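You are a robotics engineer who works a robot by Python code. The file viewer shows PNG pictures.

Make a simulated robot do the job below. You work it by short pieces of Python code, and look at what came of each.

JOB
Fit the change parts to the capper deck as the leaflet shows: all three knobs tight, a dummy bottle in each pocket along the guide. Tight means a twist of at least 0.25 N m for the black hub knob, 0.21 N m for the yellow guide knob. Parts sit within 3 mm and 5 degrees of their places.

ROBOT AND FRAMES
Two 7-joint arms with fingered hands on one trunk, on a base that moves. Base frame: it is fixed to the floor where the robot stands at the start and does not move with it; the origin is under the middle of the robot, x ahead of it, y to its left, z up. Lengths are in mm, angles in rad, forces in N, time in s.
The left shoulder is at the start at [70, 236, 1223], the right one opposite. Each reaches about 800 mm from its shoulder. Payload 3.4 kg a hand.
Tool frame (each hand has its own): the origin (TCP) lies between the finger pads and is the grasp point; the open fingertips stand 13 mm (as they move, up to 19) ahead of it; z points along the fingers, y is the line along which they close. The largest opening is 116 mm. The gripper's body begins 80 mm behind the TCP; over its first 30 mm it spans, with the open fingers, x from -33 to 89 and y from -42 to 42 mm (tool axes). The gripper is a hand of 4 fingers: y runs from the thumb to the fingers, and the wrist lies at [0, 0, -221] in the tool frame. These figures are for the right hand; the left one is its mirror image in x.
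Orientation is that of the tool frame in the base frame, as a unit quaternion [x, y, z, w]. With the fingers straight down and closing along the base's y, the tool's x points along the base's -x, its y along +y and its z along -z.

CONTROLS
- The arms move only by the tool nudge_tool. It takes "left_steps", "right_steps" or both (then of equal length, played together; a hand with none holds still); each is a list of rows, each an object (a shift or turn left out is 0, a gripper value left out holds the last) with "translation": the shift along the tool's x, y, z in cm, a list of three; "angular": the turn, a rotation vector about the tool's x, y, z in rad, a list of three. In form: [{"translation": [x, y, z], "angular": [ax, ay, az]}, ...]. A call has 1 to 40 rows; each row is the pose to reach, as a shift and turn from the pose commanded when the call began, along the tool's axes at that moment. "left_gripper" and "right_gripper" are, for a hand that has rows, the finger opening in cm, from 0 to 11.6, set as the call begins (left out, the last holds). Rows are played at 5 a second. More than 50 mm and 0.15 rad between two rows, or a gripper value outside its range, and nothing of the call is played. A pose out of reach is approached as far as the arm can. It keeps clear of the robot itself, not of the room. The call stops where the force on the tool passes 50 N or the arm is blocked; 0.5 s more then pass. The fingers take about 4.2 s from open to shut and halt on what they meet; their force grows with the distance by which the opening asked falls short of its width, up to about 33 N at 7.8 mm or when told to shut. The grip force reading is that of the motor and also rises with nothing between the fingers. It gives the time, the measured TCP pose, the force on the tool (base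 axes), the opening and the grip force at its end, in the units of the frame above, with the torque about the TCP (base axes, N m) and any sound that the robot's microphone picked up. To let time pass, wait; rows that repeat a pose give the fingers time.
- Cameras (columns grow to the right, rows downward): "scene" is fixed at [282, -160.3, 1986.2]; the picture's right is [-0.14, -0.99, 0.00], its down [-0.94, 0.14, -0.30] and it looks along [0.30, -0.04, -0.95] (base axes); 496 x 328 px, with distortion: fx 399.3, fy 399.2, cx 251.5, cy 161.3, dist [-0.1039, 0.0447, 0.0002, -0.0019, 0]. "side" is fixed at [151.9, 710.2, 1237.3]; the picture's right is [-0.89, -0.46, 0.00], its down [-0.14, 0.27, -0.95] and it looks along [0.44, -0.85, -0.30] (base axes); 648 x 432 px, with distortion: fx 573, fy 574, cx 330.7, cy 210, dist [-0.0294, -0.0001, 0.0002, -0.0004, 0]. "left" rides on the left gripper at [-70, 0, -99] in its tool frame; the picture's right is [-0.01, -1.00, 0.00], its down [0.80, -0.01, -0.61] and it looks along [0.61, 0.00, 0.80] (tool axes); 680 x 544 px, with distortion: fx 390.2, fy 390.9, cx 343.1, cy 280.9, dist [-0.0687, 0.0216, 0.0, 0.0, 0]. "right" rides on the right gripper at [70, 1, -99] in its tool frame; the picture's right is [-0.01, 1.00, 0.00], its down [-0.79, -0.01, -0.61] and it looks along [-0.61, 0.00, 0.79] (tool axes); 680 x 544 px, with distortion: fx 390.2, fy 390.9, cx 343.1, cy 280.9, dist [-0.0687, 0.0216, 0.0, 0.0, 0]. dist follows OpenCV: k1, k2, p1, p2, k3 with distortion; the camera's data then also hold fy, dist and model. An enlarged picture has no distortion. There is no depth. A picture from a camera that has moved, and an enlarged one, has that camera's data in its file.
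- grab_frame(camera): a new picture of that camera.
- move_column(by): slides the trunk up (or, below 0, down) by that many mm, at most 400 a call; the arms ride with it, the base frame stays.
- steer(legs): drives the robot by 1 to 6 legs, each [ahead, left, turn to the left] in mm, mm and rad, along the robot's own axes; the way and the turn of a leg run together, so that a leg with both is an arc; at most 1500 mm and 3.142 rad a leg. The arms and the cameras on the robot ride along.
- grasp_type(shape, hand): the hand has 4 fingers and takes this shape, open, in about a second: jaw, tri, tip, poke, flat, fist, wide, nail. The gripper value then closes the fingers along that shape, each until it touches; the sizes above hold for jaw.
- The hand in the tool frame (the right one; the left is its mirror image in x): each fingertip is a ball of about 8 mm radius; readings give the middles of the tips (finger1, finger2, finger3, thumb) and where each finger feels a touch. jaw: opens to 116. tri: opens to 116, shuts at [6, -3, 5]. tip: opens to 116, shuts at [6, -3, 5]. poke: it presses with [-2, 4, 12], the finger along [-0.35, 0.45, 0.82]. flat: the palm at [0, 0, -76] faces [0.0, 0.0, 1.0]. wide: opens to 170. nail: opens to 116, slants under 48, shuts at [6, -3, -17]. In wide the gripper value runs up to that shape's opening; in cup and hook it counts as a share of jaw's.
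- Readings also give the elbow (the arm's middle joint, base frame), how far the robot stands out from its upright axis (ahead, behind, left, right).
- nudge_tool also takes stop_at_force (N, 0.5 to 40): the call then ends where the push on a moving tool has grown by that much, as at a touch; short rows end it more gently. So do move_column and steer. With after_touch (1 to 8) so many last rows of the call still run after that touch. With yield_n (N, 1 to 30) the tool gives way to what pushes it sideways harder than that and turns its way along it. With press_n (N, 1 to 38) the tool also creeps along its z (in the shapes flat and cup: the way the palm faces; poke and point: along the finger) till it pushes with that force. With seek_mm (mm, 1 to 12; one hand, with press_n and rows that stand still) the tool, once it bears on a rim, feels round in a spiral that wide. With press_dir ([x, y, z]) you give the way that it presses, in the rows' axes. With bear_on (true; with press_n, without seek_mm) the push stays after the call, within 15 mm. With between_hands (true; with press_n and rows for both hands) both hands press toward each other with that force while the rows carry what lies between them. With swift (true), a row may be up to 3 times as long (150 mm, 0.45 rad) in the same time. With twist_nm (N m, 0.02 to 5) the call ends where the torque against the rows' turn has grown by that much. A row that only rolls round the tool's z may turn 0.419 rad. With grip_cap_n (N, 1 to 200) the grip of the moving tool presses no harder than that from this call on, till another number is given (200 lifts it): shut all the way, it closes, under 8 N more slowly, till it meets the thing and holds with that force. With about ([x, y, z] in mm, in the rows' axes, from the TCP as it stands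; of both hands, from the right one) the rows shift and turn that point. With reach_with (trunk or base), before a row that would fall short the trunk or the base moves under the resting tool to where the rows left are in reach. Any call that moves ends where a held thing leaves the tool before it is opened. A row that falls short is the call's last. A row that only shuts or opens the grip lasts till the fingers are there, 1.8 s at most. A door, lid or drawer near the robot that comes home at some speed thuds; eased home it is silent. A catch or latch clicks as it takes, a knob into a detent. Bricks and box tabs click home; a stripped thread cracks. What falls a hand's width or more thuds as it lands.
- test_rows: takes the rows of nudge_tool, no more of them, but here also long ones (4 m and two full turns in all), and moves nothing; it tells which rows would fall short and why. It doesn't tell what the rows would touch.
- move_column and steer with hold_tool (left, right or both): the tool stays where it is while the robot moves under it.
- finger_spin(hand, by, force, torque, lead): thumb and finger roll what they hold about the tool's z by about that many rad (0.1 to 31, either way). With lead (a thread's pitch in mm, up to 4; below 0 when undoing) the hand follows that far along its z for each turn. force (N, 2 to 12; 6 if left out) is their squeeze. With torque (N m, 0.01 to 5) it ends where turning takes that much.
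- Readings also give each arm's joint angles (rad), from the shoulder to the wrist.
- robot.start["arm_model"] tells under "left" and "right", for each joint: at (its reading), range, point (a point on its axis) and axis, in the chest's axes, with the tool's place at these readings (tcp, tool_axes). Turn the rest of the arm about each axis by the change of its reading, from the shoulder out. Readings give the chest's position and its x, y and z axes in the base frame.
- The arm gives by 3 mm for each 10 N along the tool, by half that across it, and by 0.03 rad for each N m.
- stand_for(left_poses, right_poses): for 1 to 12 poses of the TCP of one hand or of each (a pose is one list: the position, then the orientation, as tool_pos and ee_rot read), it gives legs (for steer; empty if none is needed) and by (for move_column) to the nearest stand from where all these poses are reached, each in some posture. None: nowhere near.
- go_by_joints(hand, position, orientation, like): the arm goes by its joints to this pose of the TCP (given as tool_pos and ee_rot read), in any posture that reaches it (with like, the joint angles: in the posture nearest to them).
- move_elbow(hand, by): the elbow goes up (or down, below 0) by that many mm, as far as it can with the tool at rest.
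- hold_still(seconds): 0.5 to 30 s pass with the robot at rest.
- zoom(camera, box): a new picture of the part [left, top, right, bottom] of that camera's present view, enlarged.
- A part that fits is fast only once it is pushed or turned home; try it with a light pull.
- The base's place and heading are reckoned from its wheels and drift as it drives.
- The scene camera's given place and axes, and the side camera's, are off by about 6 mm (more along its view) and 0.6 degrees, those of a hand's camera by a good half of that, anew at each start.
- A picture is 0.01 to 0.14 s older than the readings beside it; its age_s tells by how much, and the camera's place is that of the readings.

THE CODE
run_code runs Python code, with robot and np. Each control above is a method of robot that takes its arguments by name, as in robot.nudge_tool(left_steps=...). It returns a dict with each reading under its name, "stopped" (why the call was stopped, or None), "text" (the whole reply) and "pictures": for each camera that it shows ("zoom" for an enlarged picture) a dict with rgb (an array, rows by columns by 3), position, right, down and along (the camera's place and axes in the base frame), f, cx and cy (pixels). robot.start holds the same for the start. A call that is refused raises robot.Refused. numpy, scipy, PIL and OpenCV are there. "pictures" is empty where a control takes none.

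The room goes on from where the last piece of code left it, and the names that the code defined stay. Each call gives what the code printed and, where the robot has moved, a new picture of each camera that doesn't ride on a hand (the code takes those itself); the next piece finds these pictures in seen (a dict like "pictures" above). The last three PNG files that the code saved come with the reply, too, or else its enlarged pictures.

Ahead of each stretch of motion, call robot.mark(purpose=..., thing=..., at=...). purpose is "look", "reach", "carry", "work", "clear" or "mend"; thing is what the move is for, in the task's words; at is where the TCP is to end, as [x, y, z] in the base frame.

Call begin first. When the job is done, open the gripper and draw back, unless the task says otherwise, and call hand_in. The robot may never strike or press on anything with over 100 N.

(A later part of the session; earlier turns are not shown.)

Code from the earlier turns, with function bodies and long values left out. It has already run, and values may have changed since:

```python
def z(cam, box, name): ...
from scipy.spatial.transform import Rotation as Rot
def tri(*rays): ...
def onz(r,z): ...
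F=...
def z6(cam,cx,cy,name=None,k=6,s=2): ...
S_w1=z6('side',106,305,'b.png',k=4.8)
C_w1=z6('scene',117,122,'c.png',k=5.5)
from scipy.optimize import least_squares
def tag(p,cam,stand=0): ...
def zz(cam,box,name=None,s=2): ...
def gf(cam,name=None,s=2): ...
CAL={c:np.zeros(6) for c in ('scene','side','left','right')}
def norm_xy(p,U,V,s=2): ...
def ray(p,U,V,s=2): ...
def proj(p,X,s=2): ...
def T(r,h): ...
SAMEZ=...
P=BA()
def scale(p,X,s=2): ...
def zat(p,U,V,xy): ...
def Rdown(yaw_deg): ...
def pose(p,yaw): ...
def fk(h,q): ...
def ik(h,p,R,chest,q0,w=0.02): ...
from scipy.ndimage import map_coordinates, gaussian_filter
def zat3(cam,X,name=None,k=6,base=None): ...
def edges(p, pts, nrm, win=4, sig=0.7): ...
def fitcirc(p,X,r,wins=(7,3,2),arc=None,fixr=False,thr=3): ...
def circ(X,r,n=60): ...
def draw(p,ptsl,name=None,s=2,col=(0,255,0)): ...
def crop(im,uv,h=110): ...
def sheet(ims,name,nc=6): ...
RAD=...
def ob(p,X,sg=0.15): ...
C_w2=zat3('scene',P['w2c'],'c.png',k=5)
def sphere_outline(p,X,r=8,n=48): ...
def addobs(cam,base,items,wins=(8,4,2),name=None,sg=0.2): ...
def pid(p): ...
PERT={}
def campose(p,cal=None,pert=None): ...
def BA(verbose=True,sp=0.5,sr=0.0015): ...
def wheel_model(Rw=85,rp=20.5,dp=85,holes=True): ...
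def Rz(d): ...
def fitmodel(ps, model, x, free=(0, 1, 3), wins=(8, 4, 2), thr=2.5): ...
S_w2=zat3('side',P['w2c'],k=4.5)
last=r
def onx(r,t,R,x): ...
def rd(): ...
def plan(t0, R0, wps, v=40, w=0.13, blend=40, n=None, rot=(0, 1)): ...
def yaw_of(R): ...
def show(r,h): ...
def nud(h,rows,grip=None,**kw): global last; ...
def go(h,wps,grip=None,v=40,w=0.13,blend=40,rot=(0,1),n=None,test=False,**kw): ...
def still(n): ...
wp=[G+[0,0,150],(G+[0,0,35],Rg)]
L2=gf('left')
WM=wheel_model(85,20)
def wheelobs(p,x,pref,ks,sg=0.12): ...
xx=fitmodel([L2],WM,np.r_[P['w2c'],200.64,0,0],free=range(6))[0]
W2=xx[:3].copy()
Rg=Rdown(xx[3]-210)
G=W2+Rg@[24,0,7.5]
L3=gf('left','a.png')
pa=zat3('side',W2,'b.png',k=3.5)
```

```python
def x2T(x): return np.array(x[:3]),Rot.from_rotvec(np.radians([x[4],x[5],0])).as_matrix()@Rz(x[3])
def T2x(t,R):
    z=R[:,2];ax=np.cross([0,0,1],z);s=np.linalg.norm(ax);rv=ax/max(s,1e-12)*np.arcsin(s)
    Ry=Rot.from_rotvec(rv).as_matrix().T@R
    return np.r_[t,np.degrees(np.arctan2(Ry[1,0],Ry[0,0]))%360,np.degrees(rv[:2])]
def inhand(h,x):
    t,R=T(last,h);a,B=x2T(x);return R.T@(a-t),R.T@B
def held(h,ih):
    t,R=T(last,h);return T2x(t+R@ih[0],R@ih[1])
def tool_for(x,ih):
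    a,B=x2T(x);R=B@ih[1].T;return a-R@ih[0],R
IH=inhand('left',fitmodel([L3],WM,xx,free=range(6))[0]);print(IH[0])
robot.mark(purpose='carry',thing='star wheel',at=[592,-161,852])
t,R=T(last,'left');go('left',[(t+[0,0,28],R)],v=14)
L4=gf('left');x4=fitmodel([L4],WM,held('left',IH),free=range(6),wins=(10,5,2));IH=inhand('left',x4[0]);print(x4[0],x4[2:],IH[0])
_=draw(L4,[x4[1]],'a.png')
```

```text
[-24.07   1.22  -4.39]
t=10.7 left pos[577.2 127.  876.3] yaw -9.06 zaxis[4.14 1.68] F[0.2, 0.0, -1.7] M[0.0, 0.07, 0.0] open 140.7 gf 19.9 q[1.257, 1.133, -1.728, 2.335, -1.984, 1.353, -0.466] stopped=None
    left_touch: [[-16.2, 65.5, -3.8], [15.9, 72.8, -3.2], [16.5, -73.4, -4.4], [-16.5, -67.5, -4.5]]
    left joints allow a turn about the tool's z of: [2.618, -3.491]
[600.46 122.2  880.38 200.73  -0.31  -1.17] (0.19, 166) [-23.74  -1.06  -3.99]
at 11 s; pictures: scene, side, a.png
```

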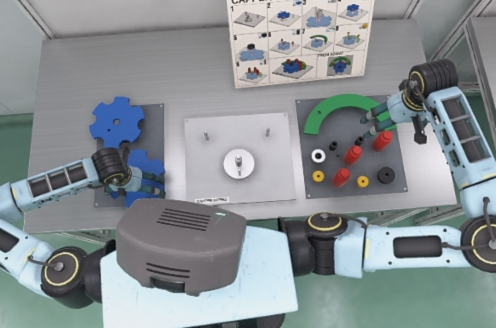

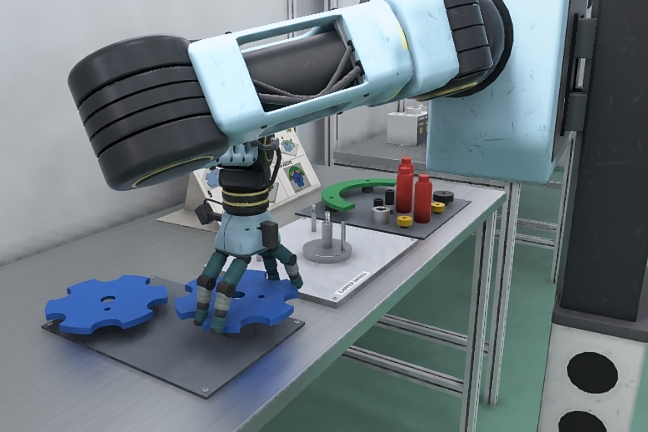

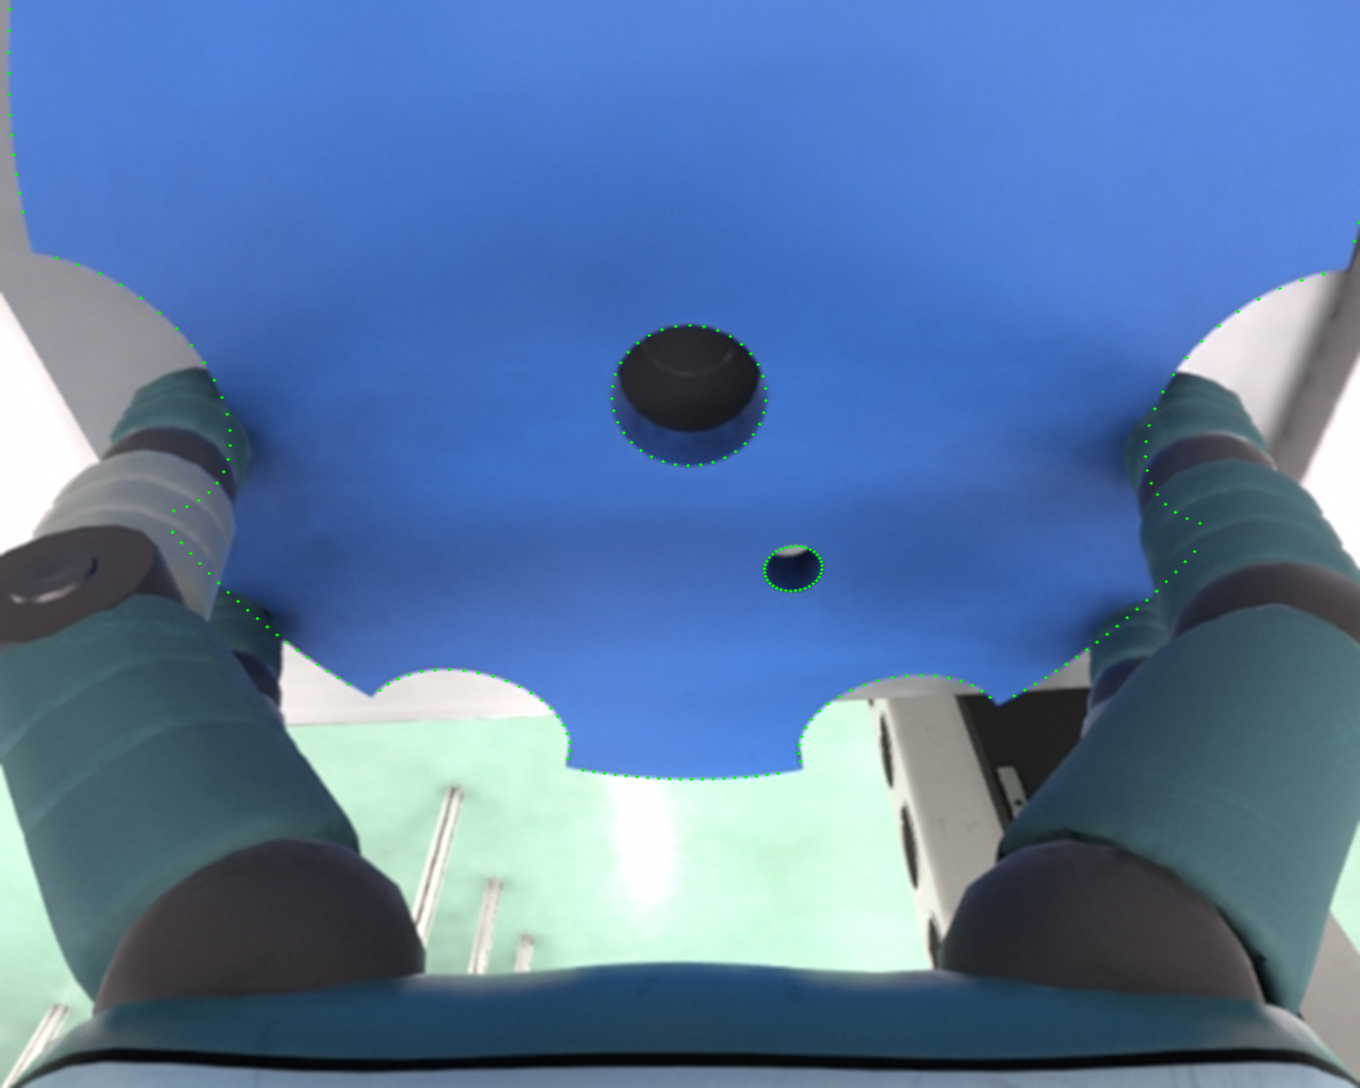

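```python
HUB=P['hub_top'].copy();d=P['pin_top']-P['hub_top'];PINA=np.degrees(np.arctan2(d[1],d[0]));d=P['studL']-P['studR'];print(PINA,np.degrees(np.arctan2(d[1],d[0]))+90)
PINA=175.61
IH=(np.array([-23.9,0.1,-4.2]),IH[1])
Gt,Rt=tool_for([HUB[0],HUB[1],916,PINA,0,0],IH);print(Gt,yaw_of(Rt))
t,R=T(last,'left')
wp=[[t[0],t[1],950],Gt+[0,0,40],(Gt,Rt)]
go('left',wp,test=True,blend=[60,25],v=32)
go('left',wp,blend=[60,25],v=32,rot=(0.05,0.85))
L5=gf('left');x5=fitmodel([L5],WM,held('left',IH),free=range(6),wins=(10,5,2));print(x5[0],x5[2:],inhand('left',x5[0])[0])
ps=zat3('side',x5[0][:3],k=5);pc=zat3('scene',x5[0][:3],k=5)
for p,nm in((ps,'b.png'),(pc,'c.png')):
    y=fitmodel([p],WM,x5[0],free=range(6));print(y[0],y[2:]);draw(p,[y[1]],nm)
y=fitmodel([ps,pc],WM,x5[0],free=range(6));print('both',y[0],y[2:],HUB)
ph=zat3('left',HUB,k=4,base=L5);Xh=fitcirc(ph,HUB,3.95,wins=(25,10,4));Xw=fitcirc(ph,x5[0][:3],10.5);print(Xh,Xw)
_=draw(ph,[circ(*Xh[:2]),circ(*Xw[:2])],'a.png')
```

```text
175.62127249596946 175.61103512057647
[ 591.76 -161.13  912.21] -34.18621907869546
15 every row is in reach
left fingertips at the last pose, as now bent (base frame): [[647.0, -113.0, 913.0], [619.0, -87.0, 916.0], [530.0, -217.0, 917.0], [565.0, -233.0, 913.0]]
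t=14.4 left pos[ 591.4 -162.   912.8] yaw -34.33 zaxis[-14.25  14.87] F[0.1, -0.9, -2.4] M[0.01, 0.06, -0.01] open 141.3 gf 19.9 q[1.381, 0.024, -1.676, 1.674, -1.758, 1.494, -0.499] stopped=None
    left_touch: [[-16.3, 65.3, -4.1], [16.0, 73.7, -4.1], [15.6, -73.9, -4.5], [-16.1, -66.6, -5.0]]
    left joints allow a turn about the tool's z of: [2.443, -3.665]
[ 610.73 -174.22  916.58  175.31    0.01    0.02] (0.24, 169) [-22.77   0.83  -4.24]
[ 610.54 -175.41  916.8   175.37   -0.06    0.1 ] (0.22, 231)
[ 609.8  -175.33  914.27  175.53   -2.74   -1.21] (0.39, 121)
both [ 610.46 -175.24  916.85  175.38   -0.06    0.1 ] (0.22, 369) [ 611.63 -174.53  914.19]
(array([ 612.28, -173.57,  914.19]), np.float64(4.432062781567799), 0.9848698751822165, 0.2777777777777778) (array([ 610.55, -174.22,  916.58]), np.float64(10.603329565053189), 0.4668092535320175, 0.5111111111111112)
at 14 s; pictures: scene, side, b.png, c.png, a.png
```

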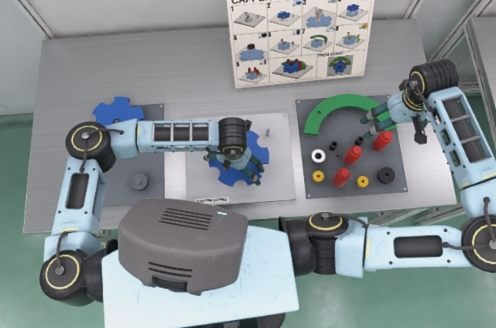

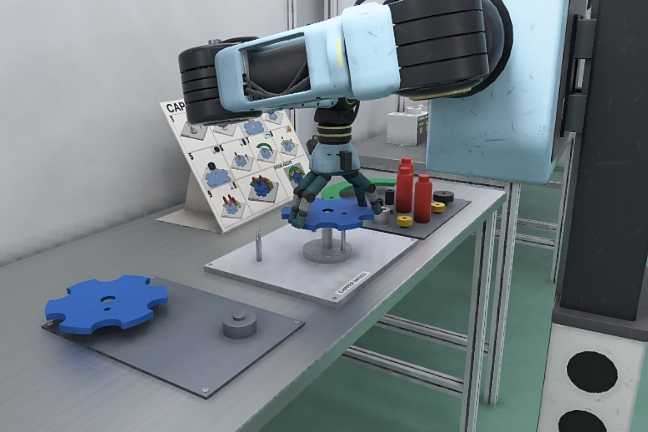

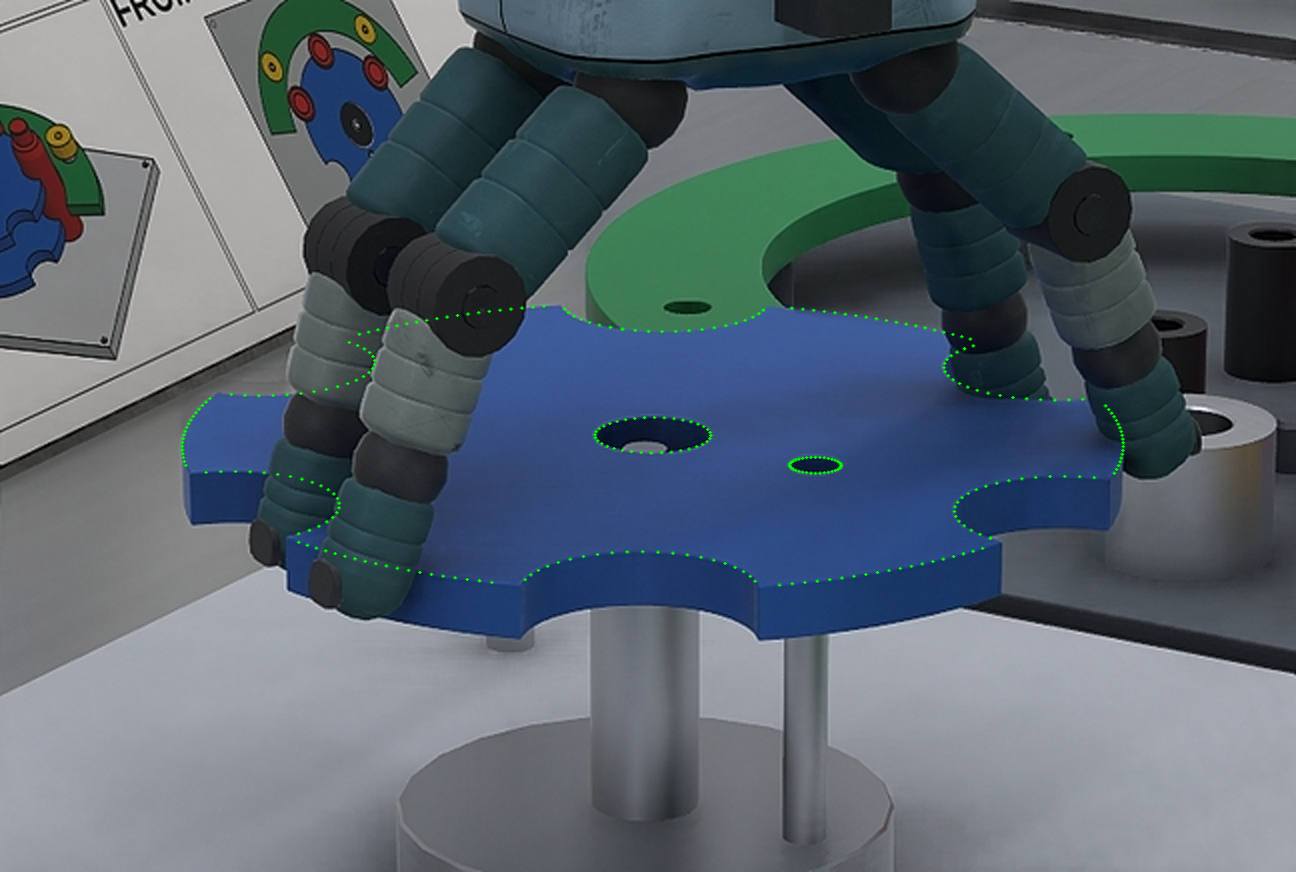

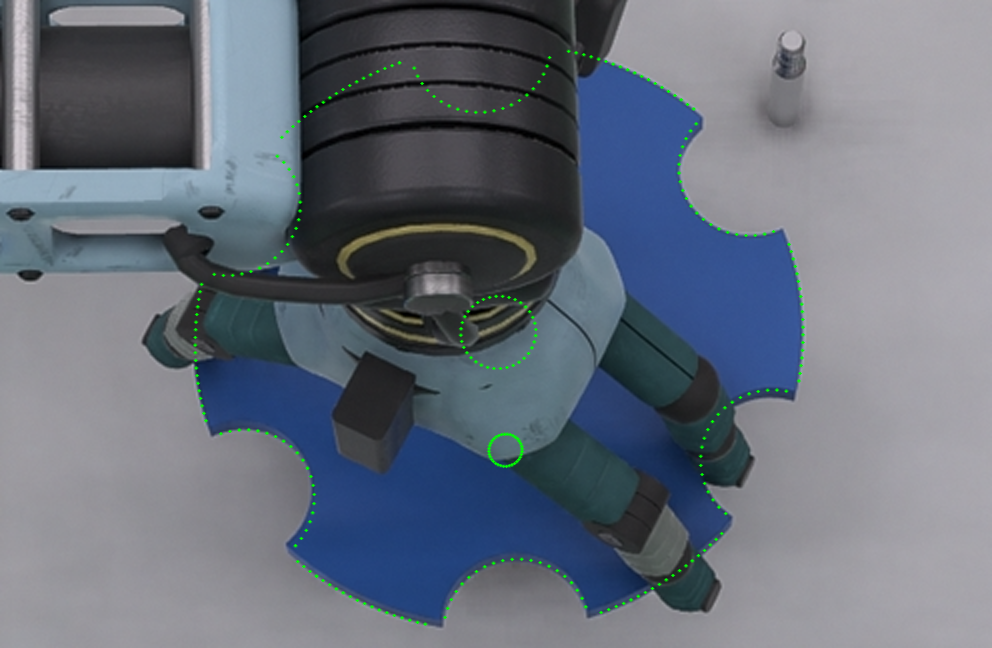

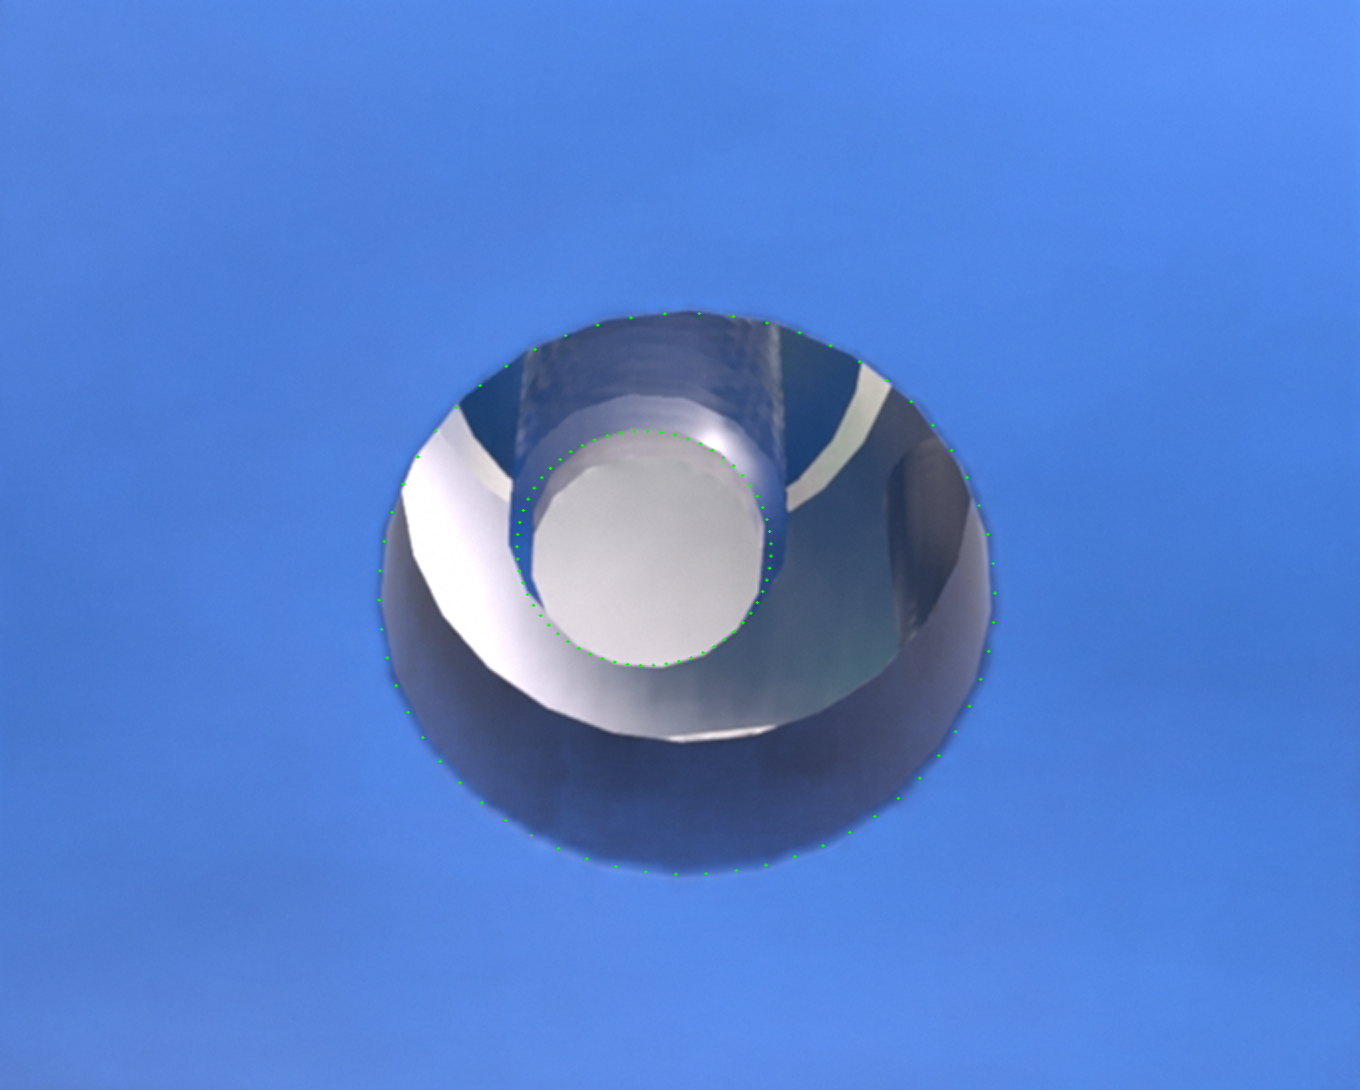

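```python
def relrows(h,shifts,rots=None,pivot=None):
    t,R=T(last,h);rows=[]
    for i,s in enumerate(shifts):
        rv=np.zeros(3) if rots is None else np.radians(rots[i] if np.ndim(rots)==2 else rots)
        s=np.array(s,float)
        if pivot is not None: s=s+Rot.from_rotvec(rv).apply(t-pivot)-(t-pivot)
        rows.append({'translation':list(R.T@s/10),'angular':list(R.T@rv)})
    return rows
def rel(h,shifts,rots=None,pivot=None,grip=None,**kw): return nud(h,relrows(h,shifts,rots,pivot),grip,**kw)
zs=[1,2.5,4.5,6.5,8.5,10.5,12.5,14.5,17,21,26,31,36,41,46,51,55,58,60,61.5,62.5]
rel('left',[[1.2,0.75,-z] for z in zs],[0,0,0.23],pivot=y[0][:3],stop_at_force=7)
def wheelnow(x0,names=('b.png',None),free=range(6)):
    ps=zat3('side',x0[:3],k=5);pc=zat3('scene',x0[:3],k=5)
    y=fitmodel([ps,pc],WM,x0,free=free);print('wheel',y[0],y[2:],'hub',HUB)
    draw(ps,[y[1][::2]],names[0]);draw(pc,[y[1][::2]],names[1]);return y[0]
xw=wheelnow(held('left',IH))
```

```text
t=19.3 left pos[ 591.  -162.   852.4] yaw -34.33 zaxis[-12.93  12.37] F[0.9, 0.7, 2.1] M[0.02, 0.04, 0.01] open 140.0 gf 20.4 q[1.29, 0.002, -1.775, 1.583, -1.847, 1.388, -0.529] stopped=None
    left_touch: [[-16.0, 67.0, -3.8], [15.5, 73.8, -4.8], [16.1, -73.6, -3.7], [-16.2, -66.2, -4.4]]
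    left joints allow a turn about the tool's z of: [2.443, -4.014]
wheel [ 611.55 -174.84  855.59  175.36    0.01   -0.05] (0.24, 341) hub [ 611.63 -174.53  914.19]
at 19 s; pictures: scene, side, b.png
```

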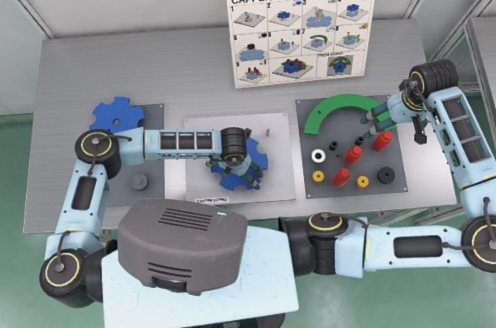

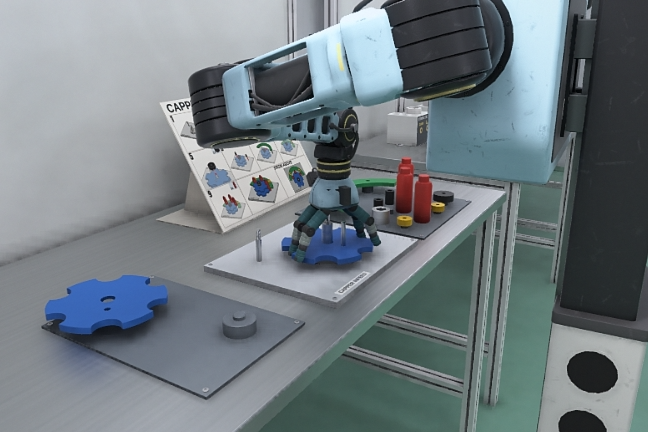

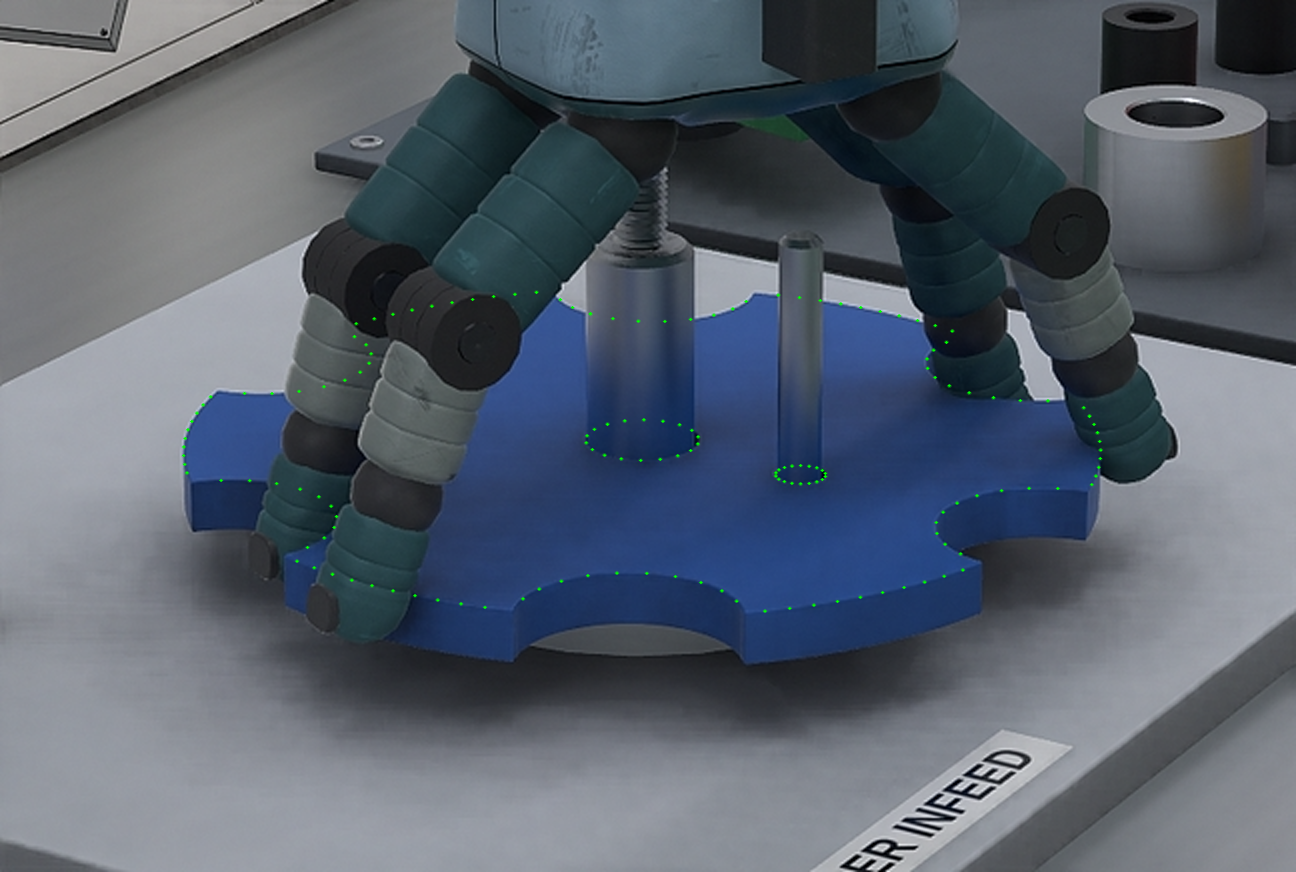

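```python
def go2(L,Rr,lg=None,rg=None,test=False,**kw):
    global last
    a=plan(*T(last,'left'),**L);b=plan(*T(last,'right'),**Rr);n=max(len(a),len(b))
    a=plan(*T(last,'left'),**{**L,'n':n});b=plan(*T(last,'right'),**{**Rr,'n':n})
    tx=robot.test_rows(left_steps=a,right_steps=b)['text']
    if test or not tx.startswith('every row'): print(n,tx);return
    if lg is not None: kw['left_gripper']=lg/10
    if rg is not None: kw['right_gripper']=rg/10
    last=robot.nudge_tool(left_steps=a,right_steps=b,**kw);show(last,'left');show(last,'right')
robot.mark(purpose='clear',thing='star wheel',at=[591,-162,940])
nud('left',still(1),grip=163)
x1=fitmodel([C_w1,S_w1],WM,np.r_[P['w1c'],135.6,0,0],free=range(4))[0];print(x1)
Rg=Rdown(x1[3]-150);G=x1[:3]+Rg@[24,0,7.5]
SP=P['spacer'].copy()
t,R=T(last,'left')
robot.mark(purpose='reach',thing='spacer and second star wheel',at=list(SP-[0,0,4]))
go2(dict(wps=[t+[0,0,95],G+[0,0,95],(G+[0,0,35],Rg)],blend=[35,55],rot=(0.2,0.9)),
    dict(wps=[SP+[0,0,170],(SP+[0,0,35],Rdown(0))],blend=70),rg=52)
R2=gf('right');_=draw(R2,[circ(P[k],RAD[k],24) for k in RAD],'a.png')
```

```text
t=20.4 left pos[ 592.4 -160.4  850. ] yaw -34.33 zaxis[-12.93  12.37] F[0.0, -0.5, 0.1] M[0.0, 0.0, 0.0] open 163.3 gf 0.0 q[1.288, 0.002, -1.778, 1.583, -1.85, 1.384, -0.529] stopped=None
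    left_mean force: [0.13, 0.14, 0.68]
    right_mean force: [0.08, -0.04, 0.08]
    left joints allow a turn about the tool's z of: [2.443, -4.014]
[794.62 177.49 854.71 135.56   0.     0.  ]
t=24.3 left pos[769.3 183.1 881.8] yaw -14.14 zaxis[-0.49 -3.97] F[0.5, 0.1, 0.3] M[-0.03, -0.01, 0.02] open 163.7 gf 0.0 q[1.339, 0.862, -1.611, 1.529, -1.714, 1.344, -1.127] stopped=None
    left joints allow a turn about the tool's z of: [1.745, -4.189]
    right joints allow a turn about the tool's z of: [0.698, -5.236]
t=24.3 right pos[ 599.2 -408.9  891.1] yaw -0.23 zaxis[-2.  2.] F[0.6, -0.3, 0.1] M[0.01, 0.01, 0.02] open 51.8 gf 0.0 q[0.246, 1.484, -0.602, 2.217, -1.857, 1.344, 2.285] stopped=None
    left joints allow a turn about the tool's z of: [1.745, -4.189]
    right joints allow a turn about the tool's z of: [0.698, -5.236]
at 24 s; pictures: scene, side, a.png
```

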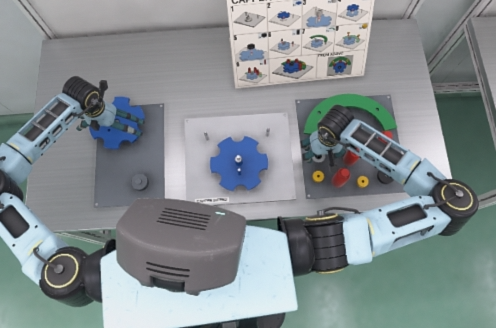

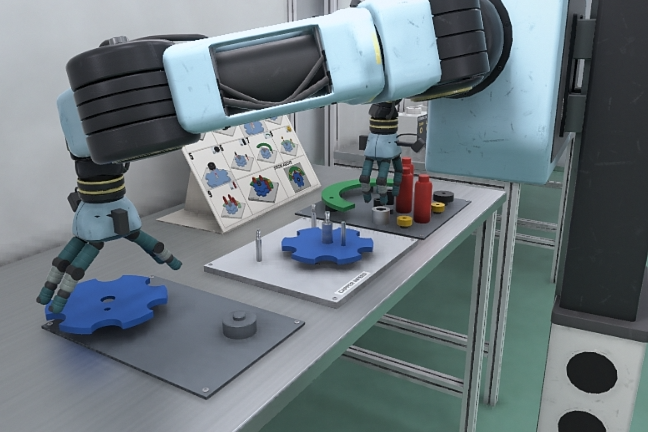

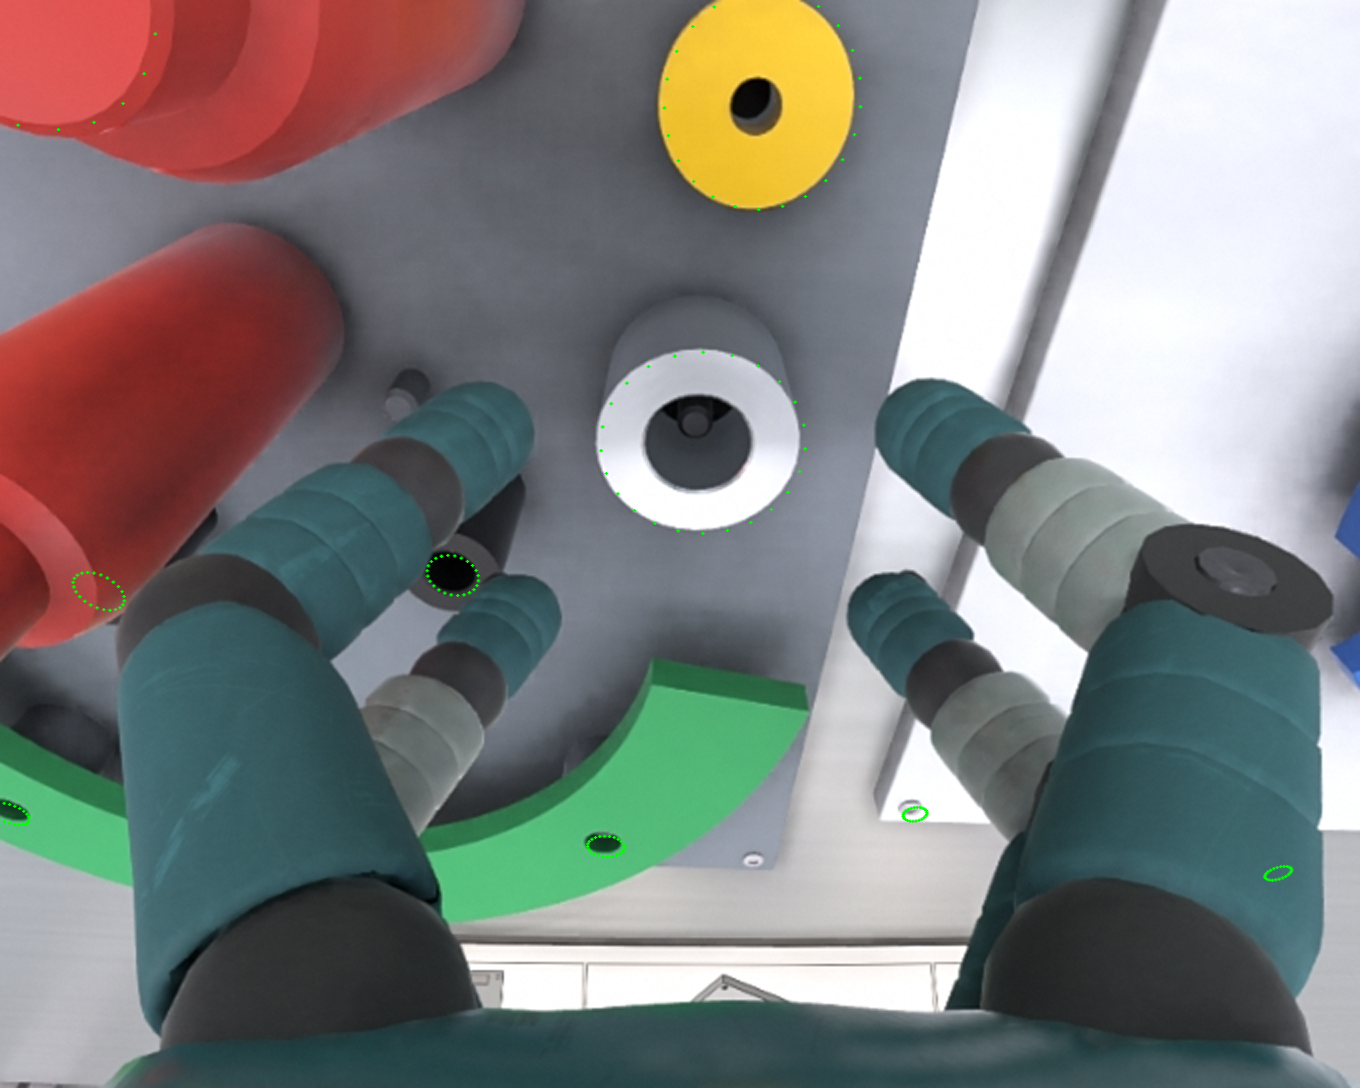

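```python
print(last['right_fingertips'])
addobs('right',R2,dict(y1=None,spacer=None,gL=None),wins=(22,8,3))
L6=gf('left')
for p in (C_w1,S_w1,L6): xx=wheelobs(p,x1,'w1',(5,0,1,2))
F['w1c'].append(ob(L6,xx[:3],0.12));SAMEZ[-1]+=['w1_5','w1_0','w1_1','w1_2']
BA(False,sp=0.6);print(CAL,{k[2:]:v[:3] for k,v in PERT.items()});print(P['hub_top'],P['spacer'],P['w1c'])
MOUNT={'left':np.array([-70,0,-99.]),'right':np.array([70,1,-99.])}
def best(h,p):
    # tool pose averaged from the tool reading and the hand camera's reading
    t,R=T(last,h);t2=np.array(p['position'])-R@MOUNT[h];print('  tool',t,'cam',t2);last[h+'_tool_pos']=list((t+t2)/2)
best('right',R2)
SP=P['spacer'].copy()
robot.mark(purpose='reach',thing='spacer',at=list(SP-[0,0,1]))
go('right',[(SP-[0,0,1],Rdown(0))],v=16,grip=40)
nud('right',still(1),grip=10,grip_cap_n=15);print(last['right_fingertips'])
R3=gf('right','a.png');ps=zat3('side',SP+[0,0,35],'b.png')
```

```text
[[19.1, 34.5, 3.7], [-18.8, 34.1, 3.6], [-18.9, -33.8, 4.9], [18.6, -33.5, 3.7]]
right y1 [ 0.08 -0.94] 15.82 0.22 0.6
  skipped
right spacer [-0.57 -0.85] 19.77 0.26 0.76
right gL [-1.76 -0.6 ] 5.57 0.17 0.82
scene [795.12 177.83 853.47 135.56  -0.02  -0.04] 0.01 301
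side [794.67 177.52 854.71 135.6    0.03  -0.05] 0.06 311
left [793.49 178.77 854.95 135.66   0.04  -0.06] 0.23 225
{'scene': array([ 0.78,  5.42, 10.18, -0.01,  0.  , -0.  ]), 'side': array([-6.74,  0.31,  4.48, -0.01,  0.01,  0.  ]), 'left': array([-0.6 ,  1.84, -2.79, -0.  , -0.  , -0.  ]), 'right': array([-5.03, -3.14, -3.54, -0.  ,  0.  , -0.  ])} {(np.float64(734.3), np.float64(-87.2), np.float64(1247.8)): array([-0.13,  0.09,  0.48]), (np.float64(256.9), np.float64(-470.3), np.float64(1206.7)): array([-0.03, -0.04,  0.25]), (np.float64(507.6), np.float64(-542.4), np.float64(1209.3)): array([ 0.17,  0.16, -0.32]), (np.float64(646.0), np.float64(114.6), np.float64(980.7)): array([-1.03, -0.09,  0.13]), (np.float64(837.1), np.float64(168.1), np.float64(980.4)): array([ 0.5 , -0.62, -0.32]), (np.float64(528.8), np.float64(-406.8), np.float64(988.5)): array([0.07, 0.57, 0.43])}
[ 611.41 -174.48  914.03] [ 599.03 -409.42  854.43] [794.01 178.09 854.46]
  tool [ 599.2 -408.9  891.1] cam [ 598.6  -407.88  889.36]
t=26.4 right pos[ 598.1 -410.6  853.6] yaw 0.23 zaxis[6.   0.01] F[-0.3, -0.5, 0.0] M[0.03, -0.02, -0.01] open 39.5 gf 0.1 q[0.201, 1.421, -0.651, 2.161, -1.958, 1.286, 2.271] stopped=None
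    right joints allow a turn about the tool's z of: [0.698, -5.236]
t=27.7 right pos[ 597.8 -410.6  853.4] yaw 0.23 zaxis[6.   0.01] F[0.0, 0.7, 0.8] M[0.0, 0.02, -0.01] open 23.5 gf 12.4 q[0.201, 1.422, -0.651, 2.161, -1.958, 1.286, 2.271] stopped=None
    left_mean force: [0.16, 0.28, 0.19]
    right_mean force: [0.01, -0.04, 0.13]
    right_touch: [[14.8, 11.1, 3.3], [-15.4, 13.5, 2.8], [-14.5, -13.0, 4.0], [14.9, -11.5, 2.4]]
    right joints allow a turn about the tool's z of: [0.698, -5.236]
[[18.9, 15.5, 3.5], [-19.0, 17.4, 2.4], [-18.7, -16.8, 3.0], [19.2, -15.8, 3.0]]
at 28 s; pictures: scene, side, a.png, b.png
```

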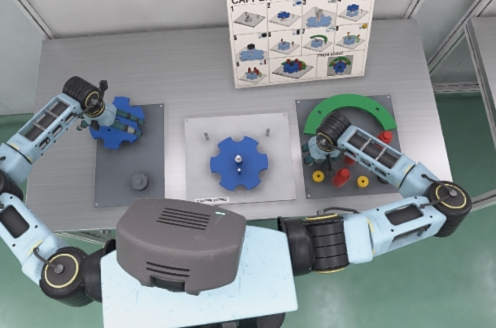

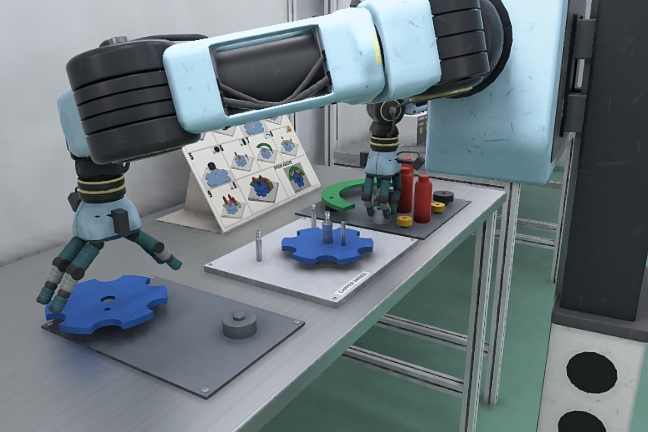

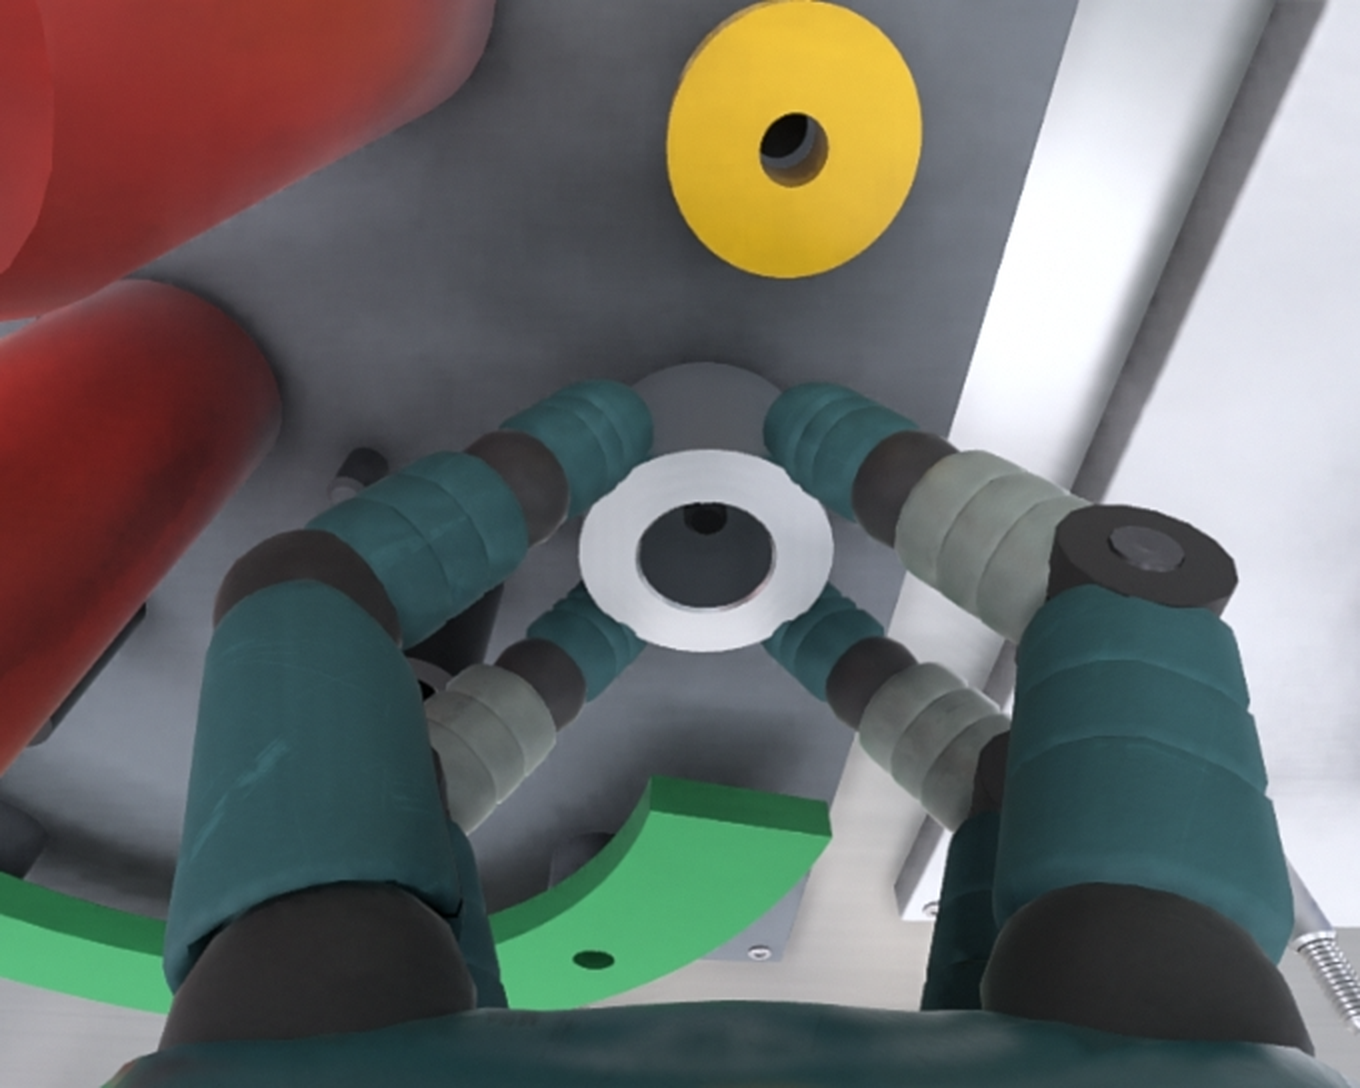

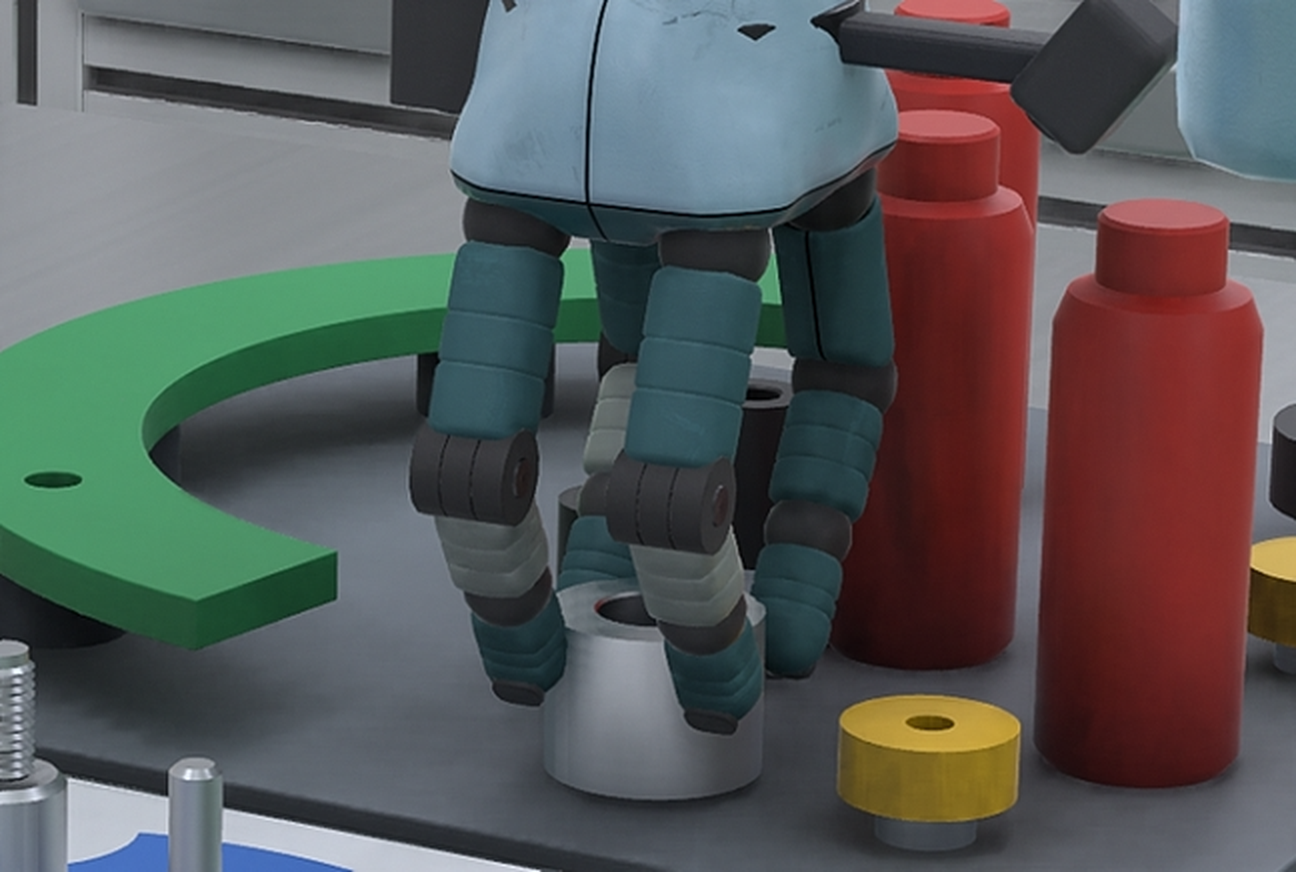

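```python
def edges_t(p,pts,t3,win=4,sig=0.8):
    if 'sm' not in p: p['sm']=gaussian_filter(p['rgb'].astype(float),(sig,sig,0))
    im=p['sm'];a=proj(p,pts,1);t=proj(p,pts+0.1*t3,1)-a;t/=np.linalg.norm(t,axis=1)[:,None];n=np.c_[-t[:,1],t[:,0]]
    s=np.arange(-win,win+.01,0.25);xy=a[:,None,:]+s[None,:,None]*n[:,None,:]
    v=np.stack([map_coordinates(im[...,c],[xy[...,1],xy[...,0]],order=3,mode='nearest') for c in range(3)],-1)
    g=np.linalg.norm(np.gradient(v,axis=1),axis=2)*4;i=g.argmax(1);H,W=im.shape[:2]
    ok=(i>0)&(i<len(s)-1)&(a[:,0]>3)&(a[:,0]<W-4)&(a[:,1]>3)&(a[:,1]<H-4)
    return a+s[i][:,None]*n,n,g.max(1)*ok
def cylpts(p,x,r,hg,ri=None):
    R=Rot.from_rotvec(np.radians([x[3],x[4],0])).as_matrix();o=R.T@(campose(p)[0]-x[:3]);a0=np.arctan2(o[1],o[0]);D=np.hypot(*o[:2])
    th=np.linspace(0,2*np.pi,60,endpoint=False);c=lambda t:np.c_[np.cos(t),np.sin(t),0*t]
    pts=[r*c(th)];tn=[c(th+np.pi/2)]
    if ri: pts.append(ri*c(th[::2]));tn.append(c(th[::2]+np.pi/2))
    if D>r*1.05:
        da=np.arccos(r/D);tb=a0+np.linspace(-da,da,24);pts.append(r*c(tb)-[0,0,hg]);tn.append(c(tb+np.pi/2))
        for a in(a0-da,a0+da):
            pts.append(r*c(np.full(14,a))-np.outer(np.linspace(.07,.93,14)*hg,[0,0,1]));tn.append(np.tile([0,0,1.],(14,1)))
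    return np.vstack(pts)@R.T+x[:3],np.vstack(tn)@R.T
def fitcyl(ps,x,r,hg,ri=None,free=range(5),mm=(2,1,.5,.3),thr=1.5):
    x=np.array(x,float);free=list(free)
    for w in mm:
        sc=[scale(p,x[:3],1) for p in ps]
        E=[edges_t(p,*cylpts(p,x,r,hg,ri),max(1.5,w/s)) for p,s in zip(ps,sc)]
        def f(y):
            xx=x.copy();xx[free]=y
            return np.concatenate([(((proj(p,cylpts(p,xx,r,hg,ri)[0],1)-e)*n).sum(1))[s>thr]*k for p,(e,n,s),k in zip(ps,E,sc)])
        so=least_squares(f,x[free],loss='cauchy',f_scale=max(0.1,w/8));x[free]=so.x
    print('  cyl',[p['cam'] for p in ps],x,'med',round(float(np.median(np.abs(so.fun))),2),'n',int((np.abs(so.fun)<0.15).sum()),'/',len(so.fun))
    return x
def fixpose(p,Rc,tc):
    # returns a copy of p whose camera is moved by X->Rc X+tc
    q=dict(p);q['position']=Rc@np.array(p['position'])+tc;campose(p);q['Rn']=Rc@p['Rn'];return q
def anchor(p,xw,free=(0,1,2,3),wins=(8,4,2)):
    y=fitmodel([p],WM,xw,free=free,wins=wins);a,A=x2T(y[0]);b,B=x2T(xw);Rc=B@A.T
    print('  anchor',y[0]-xw,y[2:]);return Rc,b-Rc@a
HUB=P['hub_top'].copy()
XW=wheelnow(xw,(None,None),free=range(4))
robot.mark(purpose='carry',thing='spacer',at=[HUB[0],HUB[1],884])
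t,R=T(last,'right');Gt=np.r_[HUB[:2],929]
wp=[[t[0],t[1],962],Gt+[0,0,35],(Gt,Rdown(5))]
go('right',wp,test=True,blend=[55,20],v=36)
go('right',wp,blend=[55,20],v=36)
def measure(h,x0,r,hg,ri,xw,k=3,free=range(5),side=True):
    b=gf(h);A=anchor(b,xw);ph=fixpose(zat3(h,np.array(x0[:3])-[0,0,hg/2],k=k,base=b),*A);b=fixpose(b,*A)
    ps=zat3('side',np.array(x0[:3])-[0,0,hg/2])
    x=fitcyl([ph],x0,r,hg,ri,free=(0,1),mm=(3,1.5))
    x=fitcyl([ph,ps] if side else [ph],x,r,hg,ri,free=free)
    draw(b,[WM[0]@Rz(xw[3]).T+xw[:3]],'a.png',s=1);draw(ph,[cylpts(ph,x,r,hg,ri)[0]],'b.png',s=1);draw(ps,[cylpts(ps,x,r,hg,ri)[0][::2]],'c.png')
    return x,(b,ph,ps)
xs,pp=measure('right',np.r_[HUB[:2],930,0,0],20,30,None,XW);print(HUB)
```

```text
wheel [ 611.34 -174.78  855.41  175.43    0.01   -0.05] (0.24, 505) hub [ 611.41 -174.48  914.03]
13 every row is in reach
right fingertips at the last pose, as now bent (base frame): [[591.0, -159.0, 926.0], [629.0, -155.0, 926.0], [632.0, -189.0, 926.0], [594.0, -191.0, 926.0]]
t=31.0 right pos[ 611.7 -172.9  929.6] yaw 4.81 zaxis[-6.   -0.25] F[0.0, 0.4, -0.7] M[0.02, -0.02, 0.01] open 22.6 gf 15.0 q[0.956, 0.674, -1.206, 2.159, -1.988, 1.787, 2.834] stopped=None
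    right_touch: [[14.9, 11.8, 2.6], [-15.4, 13.1, 2.9], [-14.9, -13.6, 2.8], [14.5, -11.8, 3.0]]
    right joints allow a turn about the tool's z of: [0.175, -5.934]
  anchor [ 0.6  -1.7  -0.91 -0.03  0.    0.  ] (0.25, 144)
  cyl ['right'] [ 612.95 -172.68  930.      0.      0.  ] med 0.51 n 20 / 101
  cyl ['right', 'side'] [ 611.68 -172.48  931.87   -0.62    1.19] med 0.1 n 98 / 154
[ 611.41 -174.48  914.03]
at 31 s; pictures: scene, side, a.png, b.png, c.png
```

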